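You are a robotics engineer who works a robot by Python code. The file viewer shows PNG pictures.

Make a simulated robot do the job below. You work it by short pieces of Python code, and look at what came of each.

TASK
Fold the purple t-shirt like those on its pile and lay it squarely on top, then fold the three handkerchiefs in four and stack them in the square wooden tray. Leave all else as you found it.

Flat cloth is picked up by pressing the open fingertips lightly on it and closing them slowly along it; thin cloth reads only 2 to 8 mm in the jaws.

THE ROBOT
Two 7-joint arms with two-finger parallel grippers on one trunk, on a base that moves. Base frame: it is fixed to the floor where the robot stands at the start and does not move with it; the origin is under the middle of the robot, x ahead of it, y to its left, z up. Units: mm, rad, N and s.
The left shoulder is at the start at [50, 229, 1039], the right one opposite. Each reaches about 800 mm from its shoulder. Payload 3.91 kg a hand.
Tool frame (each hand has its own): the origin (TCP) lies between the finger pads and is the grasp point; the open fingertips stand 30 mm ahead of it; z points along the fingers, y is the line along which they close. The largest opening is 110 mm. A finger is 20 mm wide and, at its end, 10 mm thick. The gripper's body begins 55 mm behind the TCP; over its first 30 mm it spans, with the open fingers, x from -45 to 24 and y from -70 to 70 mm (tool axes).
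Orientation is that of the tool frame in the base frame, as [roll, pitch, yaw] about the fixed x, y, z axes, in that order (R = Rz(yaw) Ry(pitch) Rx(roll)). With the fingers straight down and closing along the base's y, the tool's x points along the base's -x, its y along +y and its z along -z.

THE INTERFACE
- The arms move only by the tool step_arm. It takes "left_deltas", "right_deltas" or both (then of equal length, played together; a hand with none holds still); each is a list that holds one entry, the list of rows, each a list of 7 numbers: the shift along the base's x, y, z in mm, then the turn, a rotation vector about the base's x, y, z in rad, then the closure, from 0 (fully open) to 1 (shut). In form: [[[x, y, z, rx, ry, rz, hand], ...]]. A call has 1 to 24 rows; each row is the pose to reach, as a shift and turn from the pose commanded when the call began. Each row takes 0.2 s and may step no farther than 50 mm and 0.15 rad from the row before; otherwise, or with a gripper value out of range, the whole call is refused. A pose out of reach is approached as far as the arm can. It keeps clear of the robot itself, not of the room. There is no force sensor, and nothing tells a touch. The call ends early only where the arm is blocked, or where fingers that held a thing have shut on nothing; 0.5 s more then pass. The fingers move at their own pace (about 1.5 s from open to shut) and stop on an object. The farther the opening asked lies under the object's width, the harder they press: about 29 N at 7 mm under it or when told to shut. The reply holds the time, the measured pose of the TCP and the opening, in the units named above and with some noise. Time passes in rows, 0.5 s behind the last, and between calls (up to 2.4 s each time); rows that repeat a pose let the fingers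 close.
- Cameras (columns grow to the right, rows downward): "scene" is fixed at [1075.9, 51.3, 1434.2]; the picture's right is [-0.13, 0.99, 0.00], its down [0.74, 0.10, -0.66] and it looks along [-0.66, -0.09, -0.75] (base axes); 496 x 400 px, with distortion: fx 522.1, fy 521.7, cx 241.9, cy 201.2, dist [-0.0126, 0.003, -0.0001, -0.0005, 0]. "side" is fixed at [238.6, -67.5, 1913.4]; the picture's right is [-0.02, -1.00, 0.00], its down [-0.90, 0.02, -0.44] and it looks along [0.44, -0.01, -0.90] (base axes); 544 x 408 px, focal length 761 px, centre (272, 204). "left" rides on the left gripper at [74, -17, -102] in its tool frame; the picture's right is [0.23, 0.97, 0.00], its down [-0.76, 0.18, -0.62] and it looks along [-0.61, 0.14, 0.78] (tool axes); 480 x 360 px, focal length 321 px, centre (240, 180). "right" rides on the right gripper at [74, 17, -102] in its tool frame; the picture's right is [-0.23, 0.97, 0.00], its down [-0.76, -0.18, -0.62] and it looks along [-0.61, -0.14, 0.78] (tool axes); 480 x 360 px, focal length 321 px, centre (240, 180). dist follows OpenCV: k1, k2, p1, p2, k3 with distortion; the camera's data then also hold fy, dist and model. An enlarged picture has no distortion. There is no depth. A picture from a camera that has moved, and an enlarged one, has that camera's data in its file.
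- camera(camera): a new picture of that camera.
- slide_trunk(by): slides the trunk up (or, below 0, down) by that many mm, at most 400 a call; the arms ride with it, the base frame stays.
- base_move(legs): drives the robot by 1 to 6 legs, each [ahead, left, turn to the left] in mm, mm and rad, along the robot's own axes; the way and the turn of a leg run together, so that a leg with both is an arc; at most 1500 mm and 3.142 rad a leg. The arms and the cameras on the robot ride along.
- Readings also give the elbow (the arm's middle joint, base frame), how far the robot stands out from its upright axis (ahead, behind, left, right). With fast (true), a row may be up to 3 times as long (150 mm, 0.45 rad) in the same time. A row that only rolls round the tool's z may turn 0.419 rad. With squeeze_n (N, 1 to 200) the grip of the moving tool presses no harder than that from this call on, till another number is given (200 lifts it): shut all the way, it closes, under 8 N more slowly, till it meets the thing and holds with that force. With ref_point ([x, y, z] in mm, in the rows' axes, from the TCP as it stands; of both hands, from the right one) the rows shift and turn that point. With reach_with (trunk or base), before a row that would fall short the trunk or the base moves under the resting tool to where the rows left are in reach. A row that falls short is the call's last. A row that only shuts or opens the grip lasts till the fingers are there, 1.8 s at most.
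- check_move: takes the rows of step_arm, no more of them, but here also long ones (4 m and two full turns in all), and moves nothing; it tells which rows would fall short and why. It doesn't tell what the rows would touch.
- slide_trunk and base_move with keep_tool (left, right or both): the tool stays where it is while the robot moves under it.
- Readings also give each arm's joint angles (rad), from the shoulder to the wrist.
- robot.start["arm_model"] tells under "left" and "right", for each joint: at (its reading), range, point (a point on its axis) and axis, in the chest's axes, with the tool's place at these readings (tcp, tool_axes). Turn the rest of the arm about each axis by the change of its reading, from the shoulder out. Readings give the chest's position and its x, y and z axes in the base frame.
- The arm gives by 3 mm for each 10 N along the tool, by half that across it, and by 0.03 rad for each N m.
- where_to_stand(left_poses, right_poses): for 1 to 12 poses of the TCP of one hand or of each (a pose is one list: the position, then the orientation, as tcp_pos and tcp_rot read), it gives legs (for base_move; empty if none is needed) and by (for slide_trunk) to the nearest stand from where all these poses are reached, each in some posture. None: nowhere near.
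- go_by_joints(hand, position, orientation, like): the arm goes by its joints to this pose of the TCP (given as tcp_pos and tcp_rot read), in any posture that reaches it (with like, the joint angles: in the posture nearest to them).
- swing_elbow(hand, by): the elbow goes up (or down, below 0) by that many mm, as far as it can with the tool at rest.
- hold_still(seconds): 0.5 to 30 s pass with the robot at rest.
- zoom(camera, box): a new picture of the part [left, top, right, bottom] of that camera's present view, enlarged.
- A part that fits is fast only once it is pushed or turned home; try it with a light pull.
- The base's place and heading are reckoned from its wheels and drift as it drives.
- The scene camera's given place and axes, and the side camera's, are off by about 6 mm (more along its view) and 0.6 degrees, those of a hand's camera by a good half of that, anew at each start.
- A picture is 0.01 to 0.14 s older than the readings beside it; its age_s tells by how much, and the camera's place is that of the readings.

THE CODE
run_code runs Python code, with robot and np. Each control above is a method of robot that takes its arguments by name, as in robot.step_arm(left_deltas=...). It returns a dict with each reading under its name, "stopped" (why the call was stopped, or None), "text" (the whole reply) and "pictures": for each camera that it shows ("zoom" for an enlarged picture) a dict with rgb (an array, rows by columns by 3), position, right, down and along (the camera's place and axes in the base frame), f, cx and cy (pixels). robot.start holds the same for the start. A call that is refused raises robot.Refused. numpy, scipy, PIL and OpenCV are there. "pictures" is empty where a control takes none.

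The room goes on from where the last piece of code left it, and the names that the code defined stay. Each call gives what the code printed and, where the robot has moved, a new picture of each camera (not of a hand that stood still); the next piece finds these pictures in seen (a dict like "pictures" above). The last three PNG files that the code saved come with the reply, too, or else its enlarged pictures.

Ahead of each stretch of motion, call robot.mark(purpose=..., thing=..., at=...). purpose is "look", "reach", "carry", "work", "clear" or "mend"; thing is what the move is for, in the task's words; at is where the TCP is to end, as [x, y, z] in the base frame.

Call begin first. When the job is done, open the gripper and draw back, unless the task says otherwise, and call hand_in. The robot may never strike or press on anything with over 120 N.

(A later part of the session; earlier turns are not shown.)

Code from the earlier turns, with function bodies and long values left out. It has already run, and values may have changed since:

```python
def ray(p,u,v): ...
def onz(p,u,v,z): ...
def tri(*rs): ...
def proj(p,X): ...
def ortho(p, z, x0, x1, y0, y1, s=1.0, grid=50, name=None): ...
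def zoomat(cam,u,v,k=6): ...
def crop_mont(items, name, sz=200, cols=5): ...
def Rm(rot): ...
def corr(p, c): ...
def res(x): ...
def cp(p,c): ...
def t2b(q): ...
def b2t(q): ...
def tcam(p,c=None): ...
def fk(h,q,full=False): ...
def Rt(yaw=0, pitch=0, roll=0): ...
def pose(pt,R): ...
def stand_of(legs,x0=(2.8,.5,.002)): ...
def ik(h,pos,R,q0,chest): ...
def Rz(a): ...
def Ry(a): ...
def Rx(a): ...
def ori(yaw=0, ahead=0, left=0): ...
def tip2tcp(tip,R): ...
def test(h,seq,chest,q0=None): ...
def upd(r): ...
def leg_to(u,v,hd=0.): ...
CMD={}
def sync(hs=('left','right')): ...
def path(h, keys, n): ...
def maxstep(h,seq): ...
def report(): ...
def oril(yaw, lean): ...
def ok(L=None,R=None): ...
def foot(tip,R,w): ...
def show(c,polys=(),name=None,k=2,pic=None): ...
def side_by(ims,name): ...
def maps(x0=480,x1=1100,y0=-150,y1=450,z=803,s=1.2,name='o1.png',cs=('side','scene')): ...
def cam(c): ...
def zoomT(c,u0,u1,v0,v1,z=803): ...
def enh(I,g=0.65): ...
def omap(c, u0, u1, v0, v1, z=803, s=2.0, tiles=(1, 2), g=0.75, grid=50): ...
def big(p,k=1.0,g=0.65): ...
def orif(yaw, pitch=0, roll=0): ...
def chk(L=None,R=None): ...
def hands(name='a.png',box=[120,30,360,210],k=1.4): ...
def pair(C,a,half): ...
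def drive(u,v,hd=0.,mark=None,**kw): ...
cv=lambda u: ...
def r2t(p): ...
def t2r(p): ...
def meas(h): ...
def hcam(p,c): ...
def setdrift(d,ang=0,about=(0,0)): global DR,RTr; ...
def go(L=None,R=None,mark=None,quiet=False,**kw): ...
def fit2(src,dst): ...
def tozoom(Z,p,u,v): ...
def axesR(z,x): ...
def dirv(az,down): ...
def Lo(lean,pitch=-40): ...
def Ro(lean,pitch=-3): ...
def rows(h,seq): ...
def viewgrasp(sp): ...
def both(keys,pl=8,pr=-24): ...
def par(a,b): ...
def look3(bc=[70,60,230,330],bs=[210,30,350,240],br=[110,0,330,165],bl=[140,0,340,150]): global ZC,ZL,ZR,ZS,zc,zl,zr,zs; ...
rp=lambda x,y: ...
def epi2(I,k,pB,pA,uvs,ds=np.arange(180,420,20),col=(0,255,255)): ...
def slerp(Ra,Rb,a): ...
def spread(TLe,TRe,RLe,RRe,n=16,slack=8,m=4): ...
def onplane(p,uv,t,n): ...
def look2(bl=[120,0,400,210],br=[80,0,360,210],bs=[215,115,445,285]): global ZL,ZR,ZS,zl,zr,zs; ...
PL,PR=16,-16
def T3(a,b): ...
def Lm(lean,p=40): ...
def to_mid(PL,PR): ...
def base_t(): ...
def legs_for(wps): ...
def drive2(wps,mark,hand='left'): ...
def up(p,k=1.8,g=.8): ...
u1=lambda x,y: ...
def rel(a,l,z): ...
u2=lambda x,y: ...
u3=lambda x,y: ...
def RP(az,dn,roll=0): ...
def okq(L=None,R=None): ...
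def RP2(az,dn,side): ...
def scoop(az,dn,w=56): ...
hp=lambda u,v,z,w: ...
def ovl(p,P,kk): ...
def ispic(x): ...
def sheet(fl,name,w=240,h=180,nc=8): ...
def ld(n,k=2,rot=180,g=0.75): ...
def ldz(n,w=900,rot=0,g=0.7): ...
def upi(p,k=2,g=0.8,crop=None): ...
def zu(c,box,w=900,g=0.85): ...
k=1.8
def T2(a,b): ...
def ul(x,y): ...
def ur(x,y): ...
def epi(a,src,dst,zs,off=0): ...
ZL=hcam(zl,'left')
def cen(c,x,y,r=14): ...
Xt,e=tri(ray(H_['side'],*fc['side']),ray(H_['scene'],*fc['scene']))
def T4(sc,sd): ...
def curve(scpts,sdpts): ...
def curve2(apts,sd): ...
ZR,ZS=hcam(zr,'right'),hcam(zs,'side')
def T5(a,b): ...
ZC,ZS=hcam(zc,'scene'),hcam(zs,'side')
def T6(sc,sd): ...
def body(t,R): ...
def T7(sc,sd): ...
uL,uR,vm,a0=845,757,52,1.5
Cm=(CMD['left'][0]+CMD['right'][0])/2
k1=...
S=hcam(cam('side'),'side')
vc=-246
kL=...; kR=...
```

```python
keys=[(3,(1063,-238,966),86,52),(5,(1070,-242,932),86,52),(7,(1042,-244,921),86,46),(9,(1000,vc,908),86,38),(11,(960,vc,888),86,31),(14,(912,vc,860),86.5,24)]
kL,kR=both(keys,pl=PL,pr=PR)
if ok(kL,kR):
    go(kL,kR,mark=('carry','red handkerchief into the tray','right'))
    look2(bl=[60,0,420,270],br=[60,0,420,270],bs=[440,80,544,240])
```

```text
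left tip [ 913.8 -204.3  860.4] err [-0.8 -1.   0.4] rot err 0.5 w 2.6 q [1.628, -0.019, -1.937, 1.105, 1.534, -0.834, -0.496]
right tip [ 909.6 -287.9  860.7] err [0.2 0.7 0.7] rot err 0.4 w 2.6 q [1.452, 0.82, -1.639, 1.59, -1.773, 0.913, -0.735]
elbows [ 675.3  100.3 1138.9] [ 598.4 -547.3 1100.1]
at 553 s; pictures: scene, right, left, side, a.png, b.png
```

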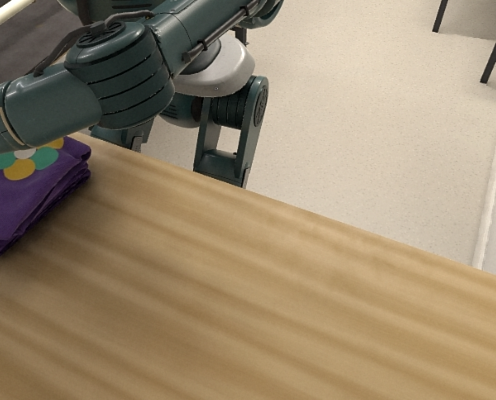

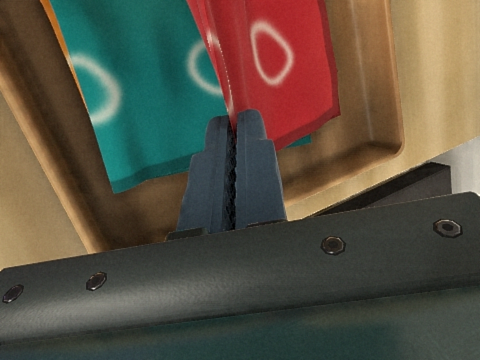

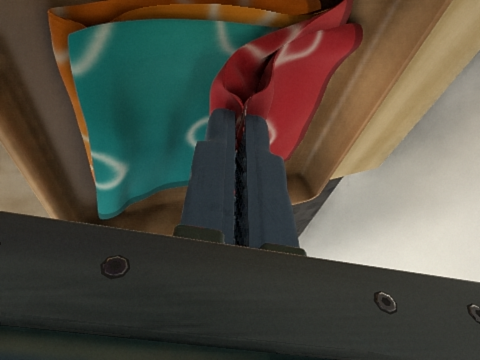

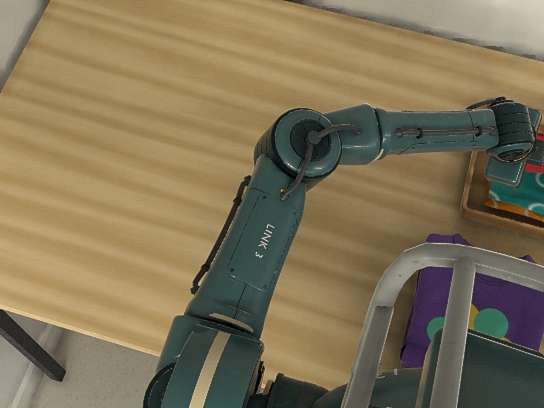

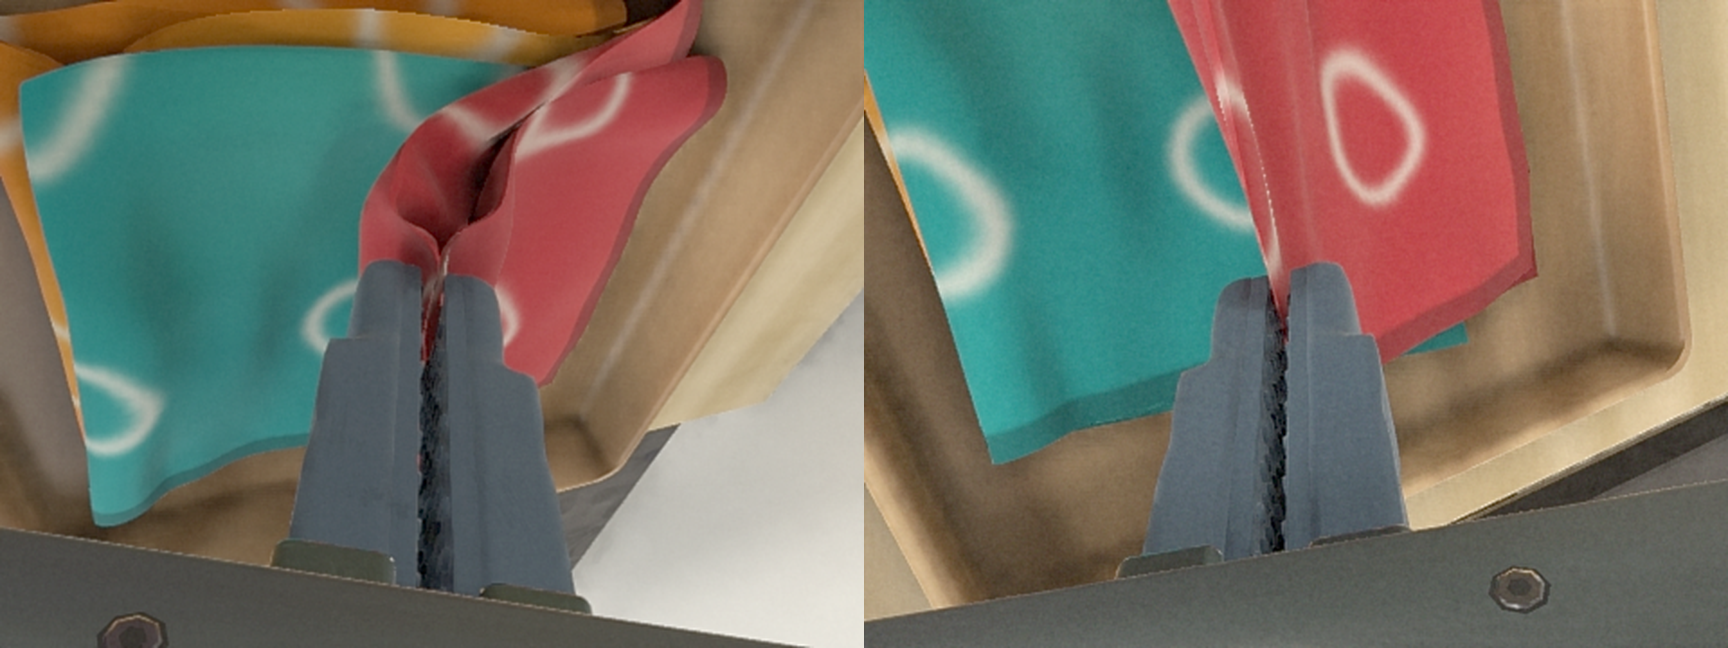

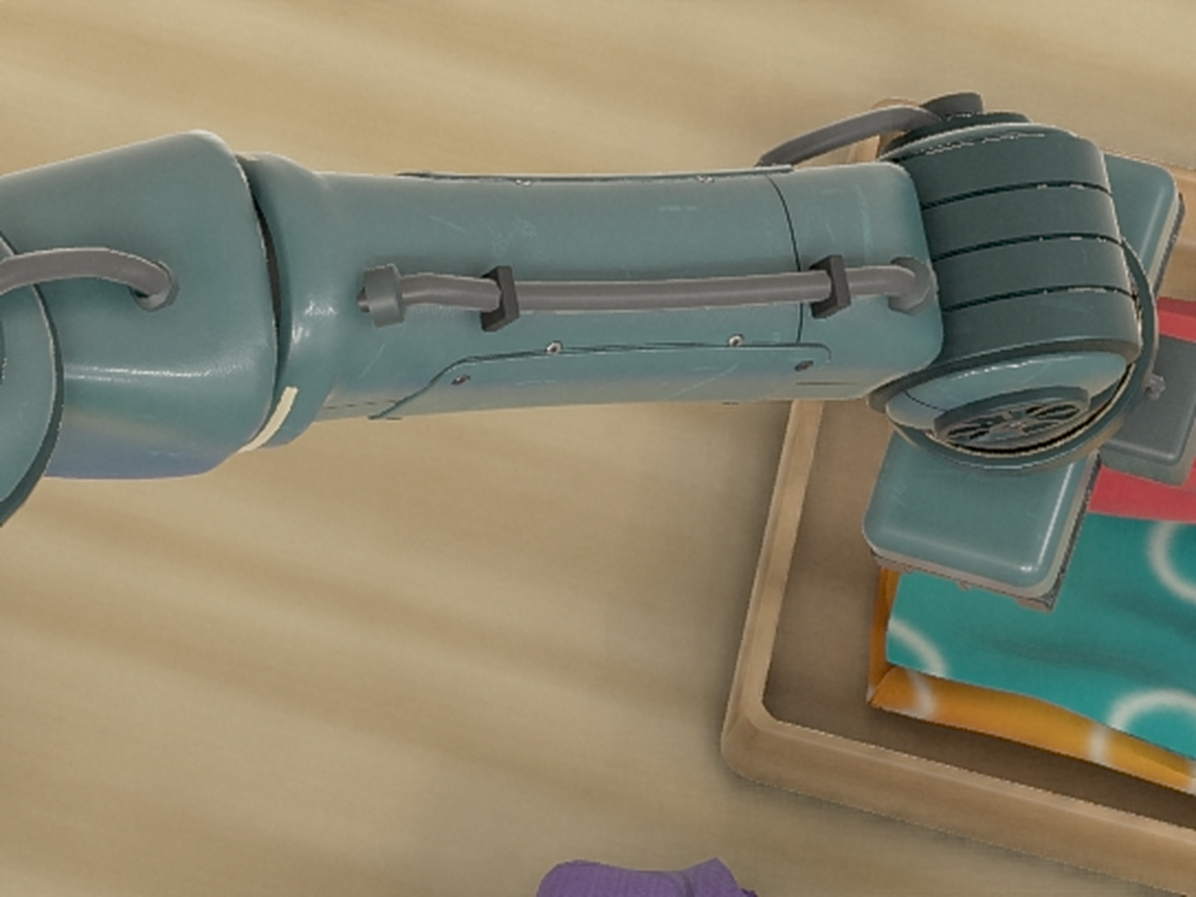

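```python
print('far-right',tri(ray(ZR,(1536-864)/k,275/k),ray(ZL,548/k,385/k)),onz(ZR,(1536-864)/k,275/k,820))
print('far-left',onz(ZL,725/k,70/k,832),onz(ZL,697/k,40/k,822))
print('teal near-right',tri(ray(ZR,(995-864)/k,462/k),ray(ZL,98/k,524/k)),'near-left',onz(ZL,20/k,85/k,822),'far-right',onz(ZR,(1466-864)/k,345/k,820))
print('teal mid top z via ring',tri(ray(ZR,(1170-864)/k,150/k),ray(ZL,305/k,322/k)))
```

```text
far-right (array([ 998.8, -313. ,  812.4]), [1.0, 1.0]) [ 994.9 -310.7  820. ]
far-left [ 987.  -177.6  832. ] [ 985.8 -176.8  822. ]
teal near-right (array([ 843.7, -302.1,  833.3]), [1.9, 1.9]) near-left [ 854.1 -178.7  822. ] far-right [ 969.2 -322.3  820. ]
teal mid top z via ring (array([ 905.5, -252. ,  816.8]), [1.6, 1.6])
at 553 s; pictures: none, as the robot has not moved
```

```python
kL,kR=both([(2,(892,vc-1,838),86.5,25),(4,(879,vc-1,827),86.5,23)],pl=PL,pr=PR)
if ok(kL,kR): go(kL,kR,mark=('carry','red handkerchief into the tray','right'))
kL,kR=both([(2,(879,vc-1,829),86.5,19),(6,(856,vc,830),86.5,6),(9,(853,vc,880),88,8),(11,(850,vc,925),90,10)],pl=PL,pr=PR)
kL=[(n,t,R,w) for (n,t,R,_),w in zip(kL,(14,14,18,30))];kR=[(n,t,R,w) for (n,t,R,_),w in zip(kR,(14,14,18,30))]
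if ok(kL,kR):
    go(kL,kR,mark=('clear','red handkerchief','right'))
    look2(bl=[100,0,460,270],br=[100,0,460,270],bs=[440,80,544,240])
```

```text
left tip [ 881.5 -204.9  828. ] err [-0.1 -0.6  1. ] rot err 0.2 w 2.6 q [1.606, 0.0, -1.984, 1.229, 1.435, -0.803, -0.337]
right tip [ 877.1 -289.2  827.1] err [0.7 0.4 0.1] rot err 0.4 w 2.6 q [1.393, 0.873, -1.67, 1.702, -1.881, 0.871, -0.627]
elbows [ 674.9  106.7 1131.1] [ 584.7 -558.9 1087.8]
left tip [ 849.3 -203.   925.4] err [-0.7  0.3  0.4] rot err 0.2 w 30.2 q [1.738, 0.047, -1.805, 1.244, 1.761, -1.087, -0.435]
right tip [ 850.4 -289.   924.7] err [ 0.4 -0.3 -0.3] rot err 0.1 w 29.6 q [1.571, 0.852, -1.555, 1.655, -1.499, 1.265, -0.791]
elbows [ 671.9  120.5 1175.9] [ 593.7 -554.2 1129.1]
at 558 s; pictures: scene, right, left, side, a.png, b.png
```

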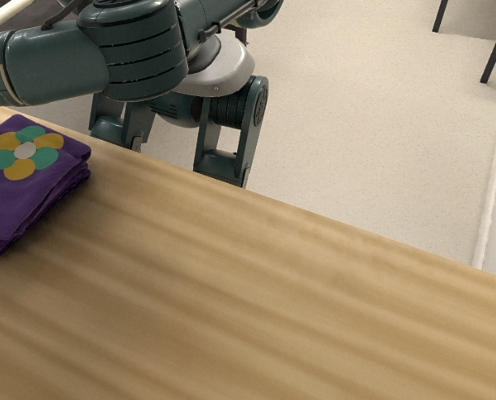

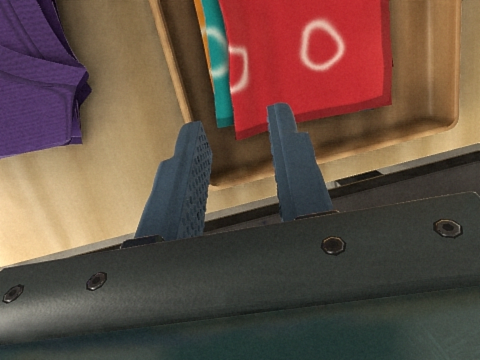

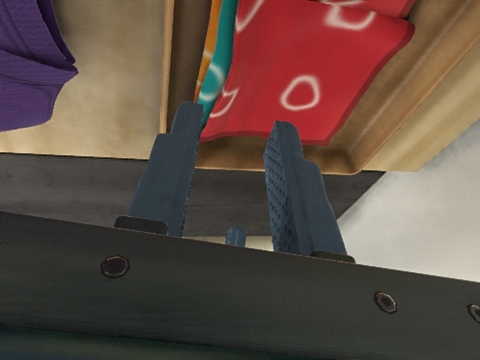

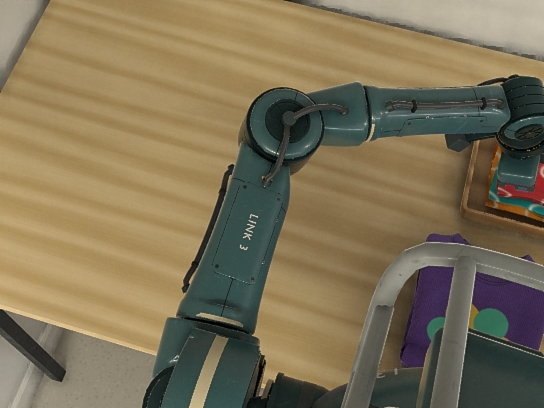

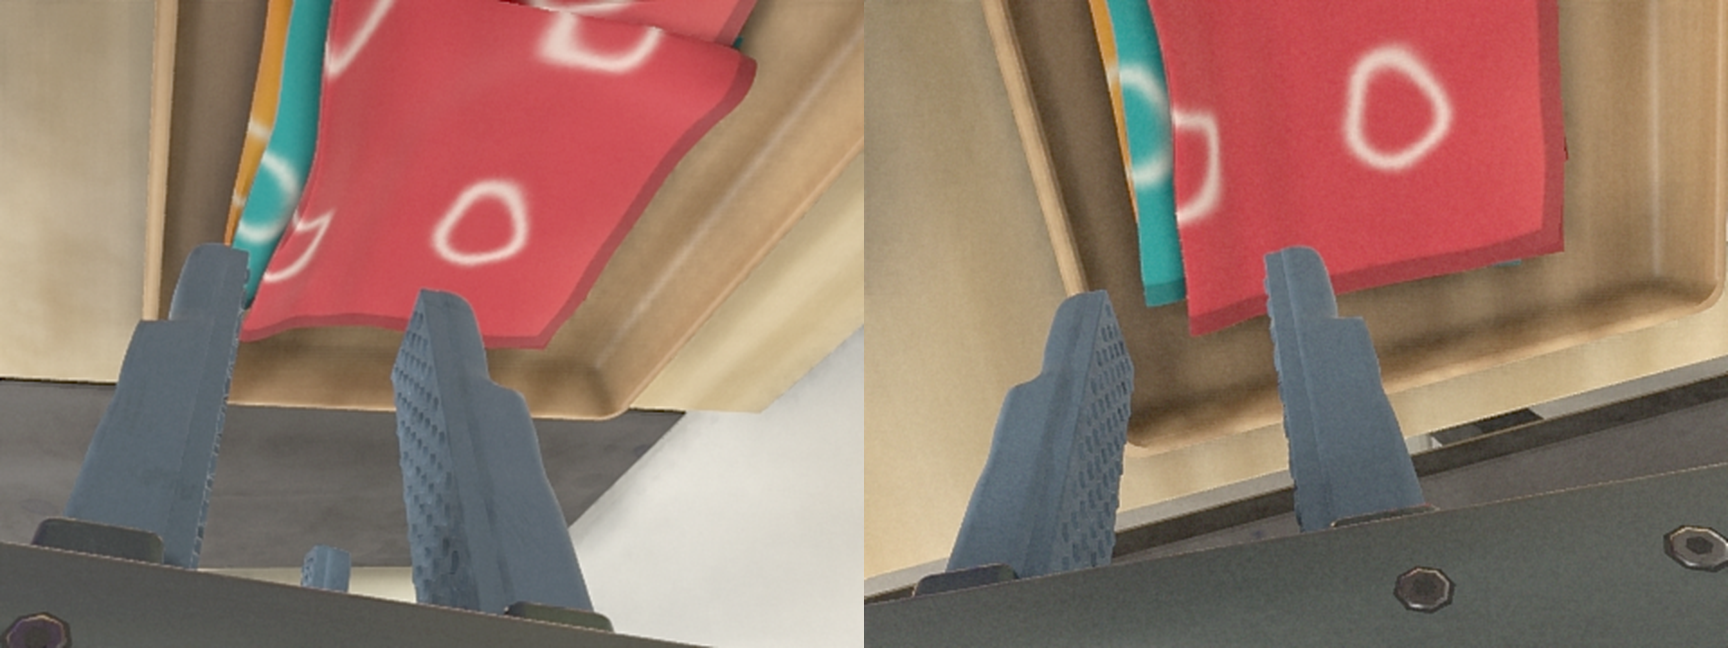

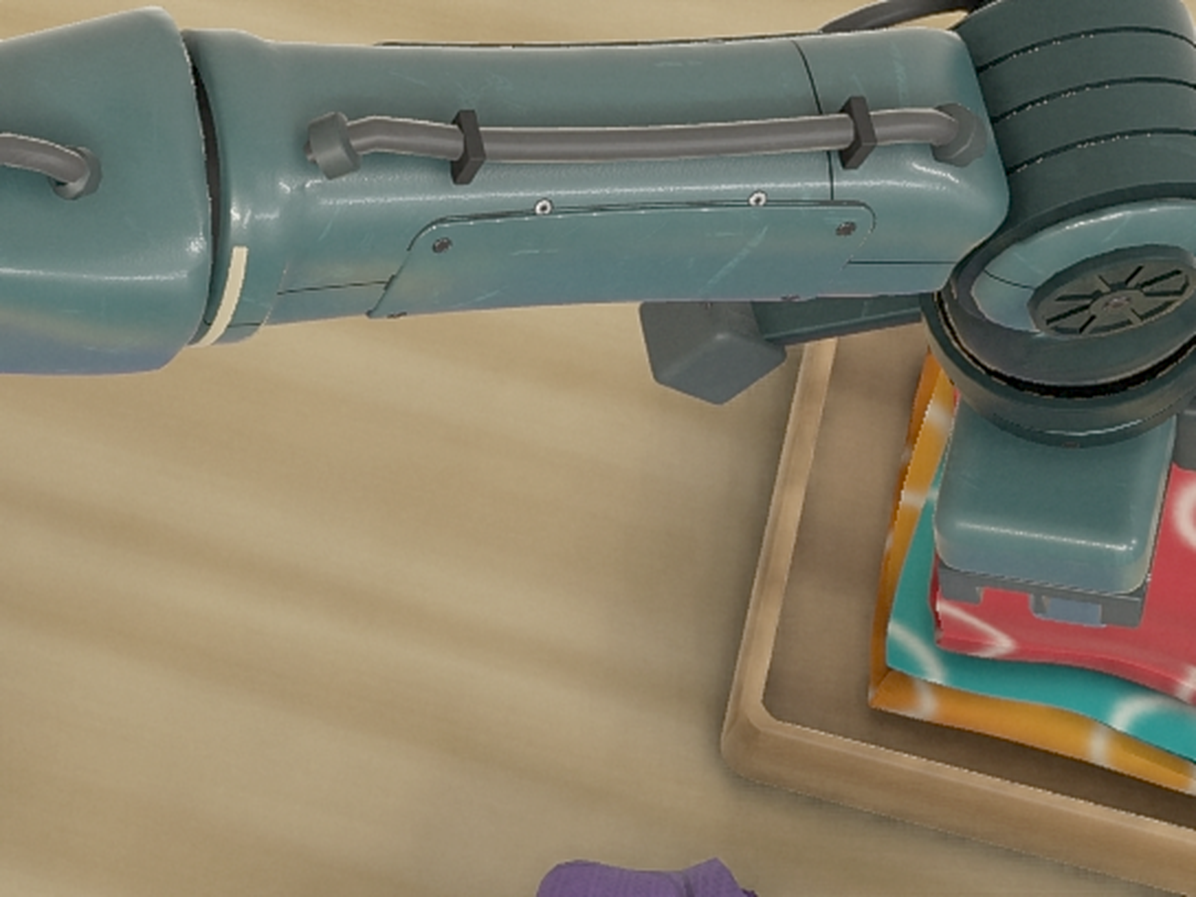

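```python
kL=[(3,(832,-160,970),Ry(-10)@orif(-84,17),45),(14,(735,90,1060),orif(-62,22),100)]
kR=[(4,(825,-295,975),None,45),(14,(700,-350,1050),axesR(dirv(48,32),[0,0,1]),100)]
if ok(kL,kR):
    go(kL,kR,mark=('clear','red handkerchief','right'))
    zr=robot.zoom(camera='right',box=[200,0,480,210])['pictures']['zoom'];zs=robot.zoom(camera='side',box=[390,85,544,408])['pictures']['zoom'];zl=robot.zoom(camera='left',box=[80,0,360,210])['pictures']['zoom']
    ZR,ZS,ZL=hcam(zr,'right'),hcam(zs,'side'),hcam(zl,'left')
    side_by([big(zl,1.8),big(zr,1.8)],'a.png');big(zs,2.2).save('b.png')
```

```text
left tip [ 734.4   90.2 1060.3] err [-0.6  0.2  0.3] rot err 0.2 w 100.1 q [2.115, 1.082, -1.758, 2.012, 1.991, -1.351, -0.164]
right tip [ 700.9 -350.6 1050.2] err [ 0.9 -0.6  0.2] rot err 0.1 w 99.6 q [1.597, 1.812, -1.428, 2.402, -1.154, 0.71, -0.349]
elbows [ 503.   386.9 1209.8] [ 320.6 -644.1 1130. ]
at 561 s; pictures: scene, right, left, side, a.png, b.png
```

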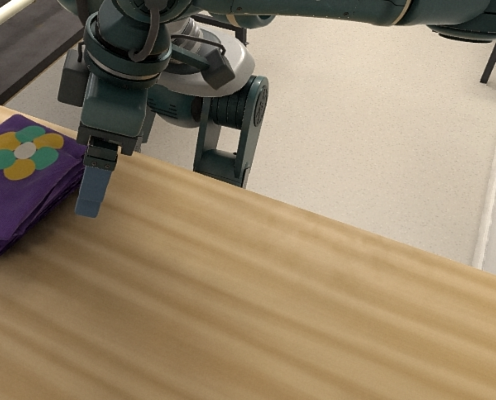

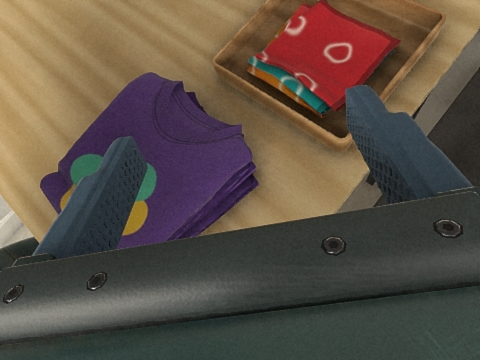

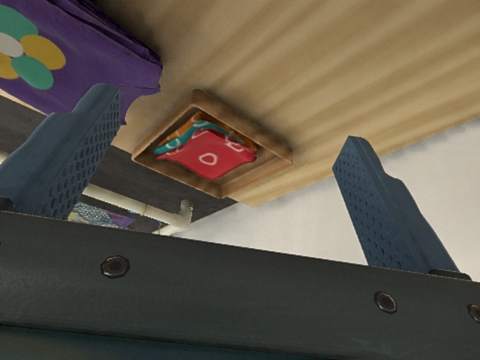

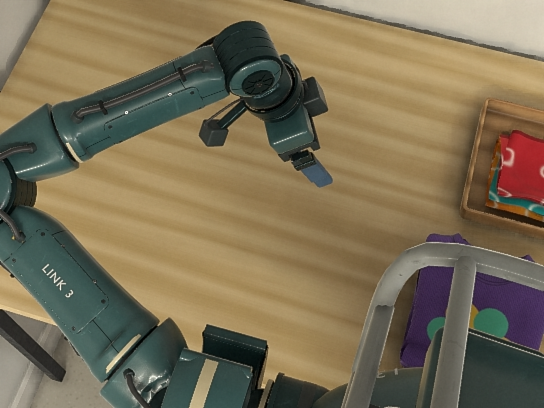

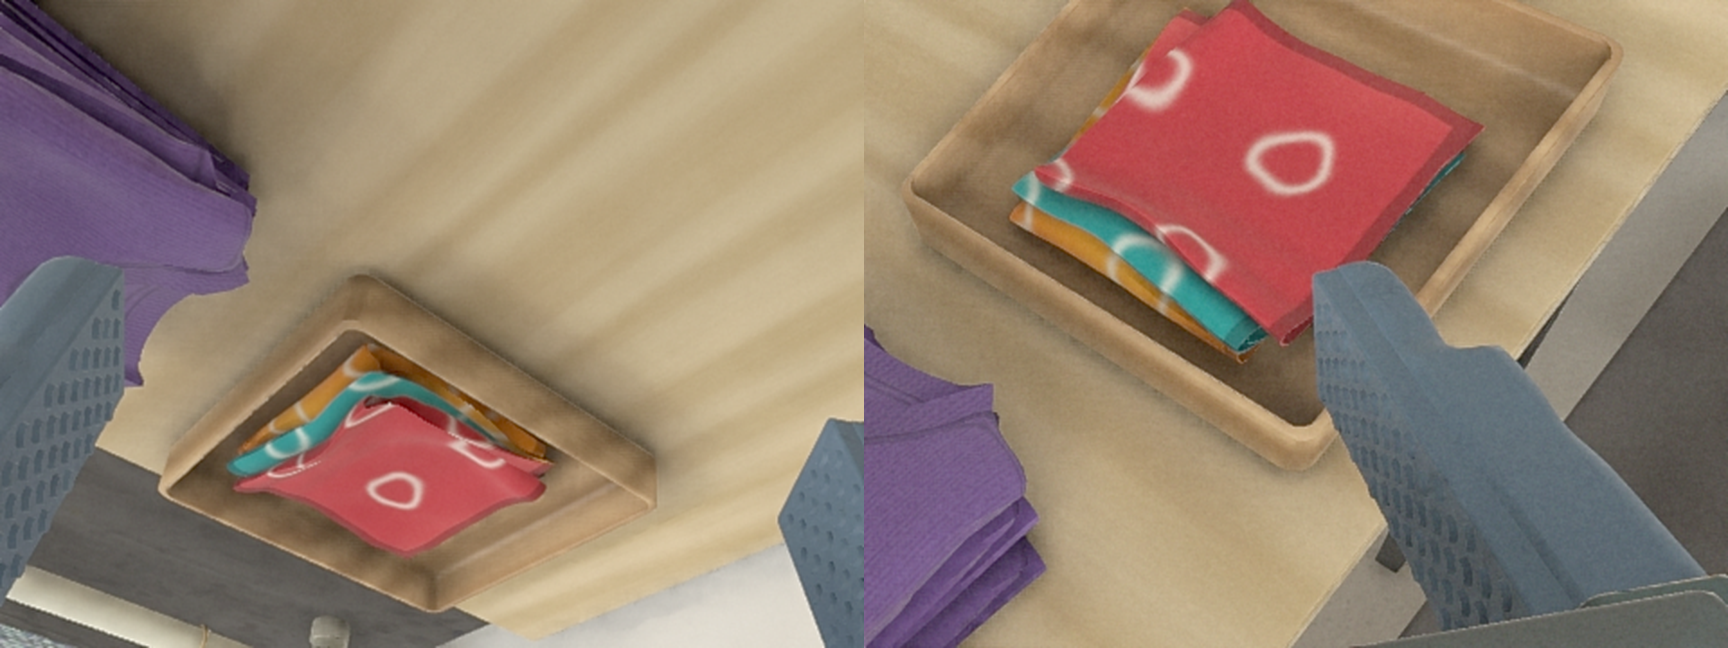

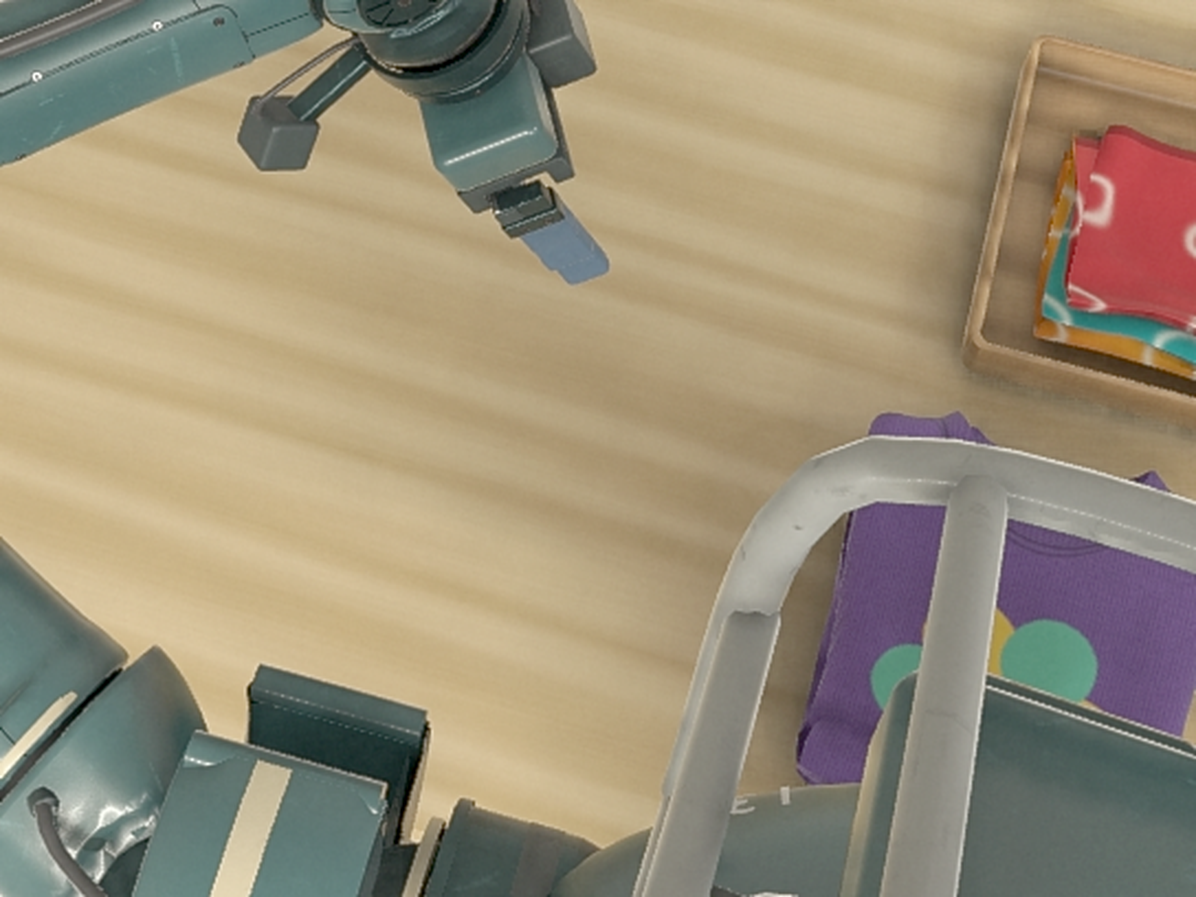

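```python
def T8(a,b): X,e=tri(ray(ZL,a[0]/k,a[1]/k),ray(ZR,(b[0]-864)/k,b[1]/k));return X.round(),e
print('red near-left',T8((365,402),(1036,172)),'near-right',T8((234,486),(1282,343)),'far-right',T8((410,553),(1483,126)),'far-left',T8((546,487),(1238,0)))
print('teal near-right',T8((228,467),(1238,350)),'orange near-left',T8((364,346),(1010,216)))
z5=robot.zoom(camera='right',box=[30,60,280,248])['pictures']['zoom'];z6=robot.zoom(camera='scene',box=[0,100,130,260])['pictures']['zoom']
side_by([big(z5,1.8),big(z6,1.6)],'a.png')
S=hcam(seen['scene'],'scene');P_={'scene':seen['scene']};f_=cen('scene',24,152,10);print('flower',onz(S,*f_,864.3),'before',Xt)
```

```text
red near-left (array([ 858., -188.,  832.]), [1.3, 1.3]) near-right (array([ 850., -321.,  828.]), [1.4, 1.4]) far-right (array([ 984., -325.,  816.]), [2.0, 2.0]) far-left (array([ 992., -197.,  815.]), [1.1, 1.1])
teal near-right (array([ 839., -308.,  826.]), [1.5, 1.5]) orange near-left (array([ 846., -178.,  808.]), [1.2, 1.2])
flower [ 604.5 -184.4  864.3] before [ 604.8 -184.2  864.3]
at 561 s; pictures: a.png
```

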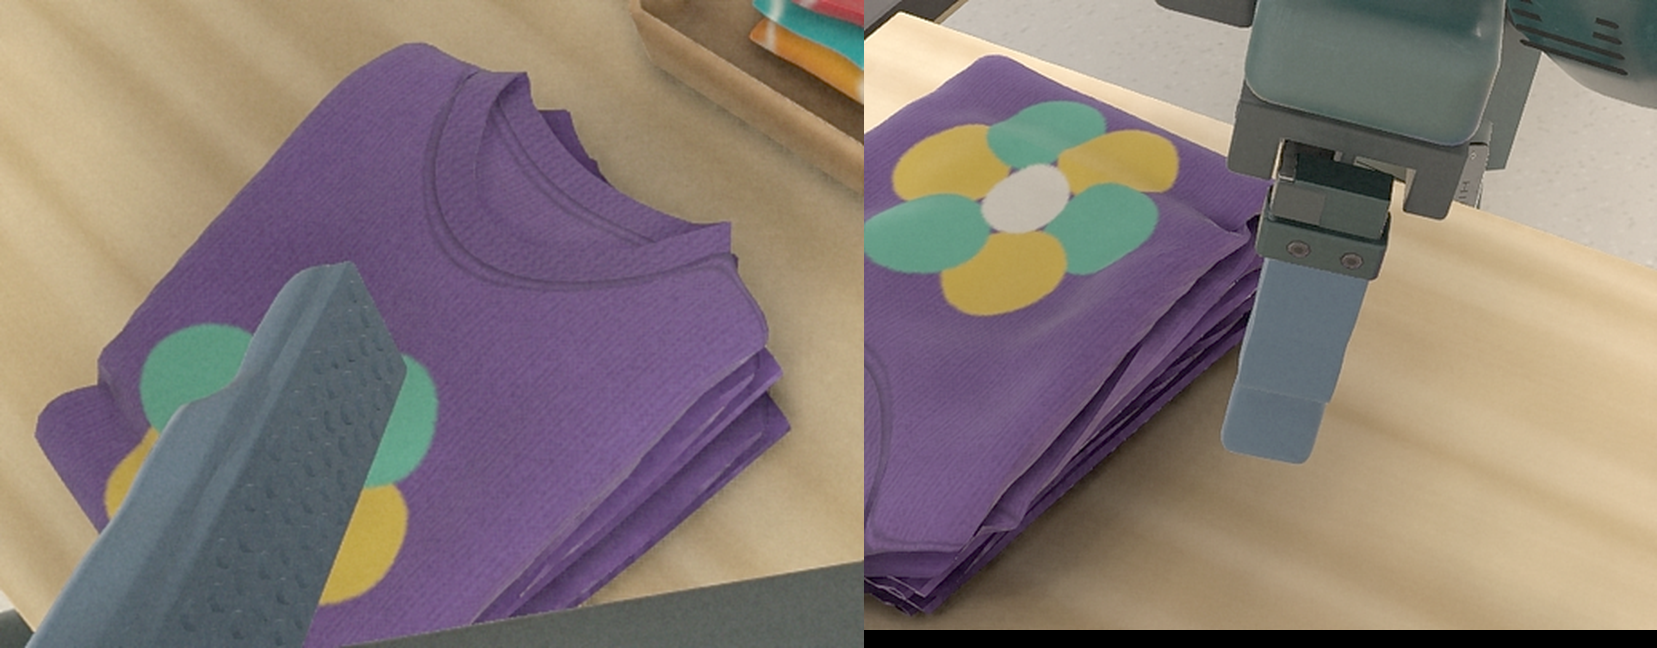

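Request:
hand_in()

```text
Handed in.
```

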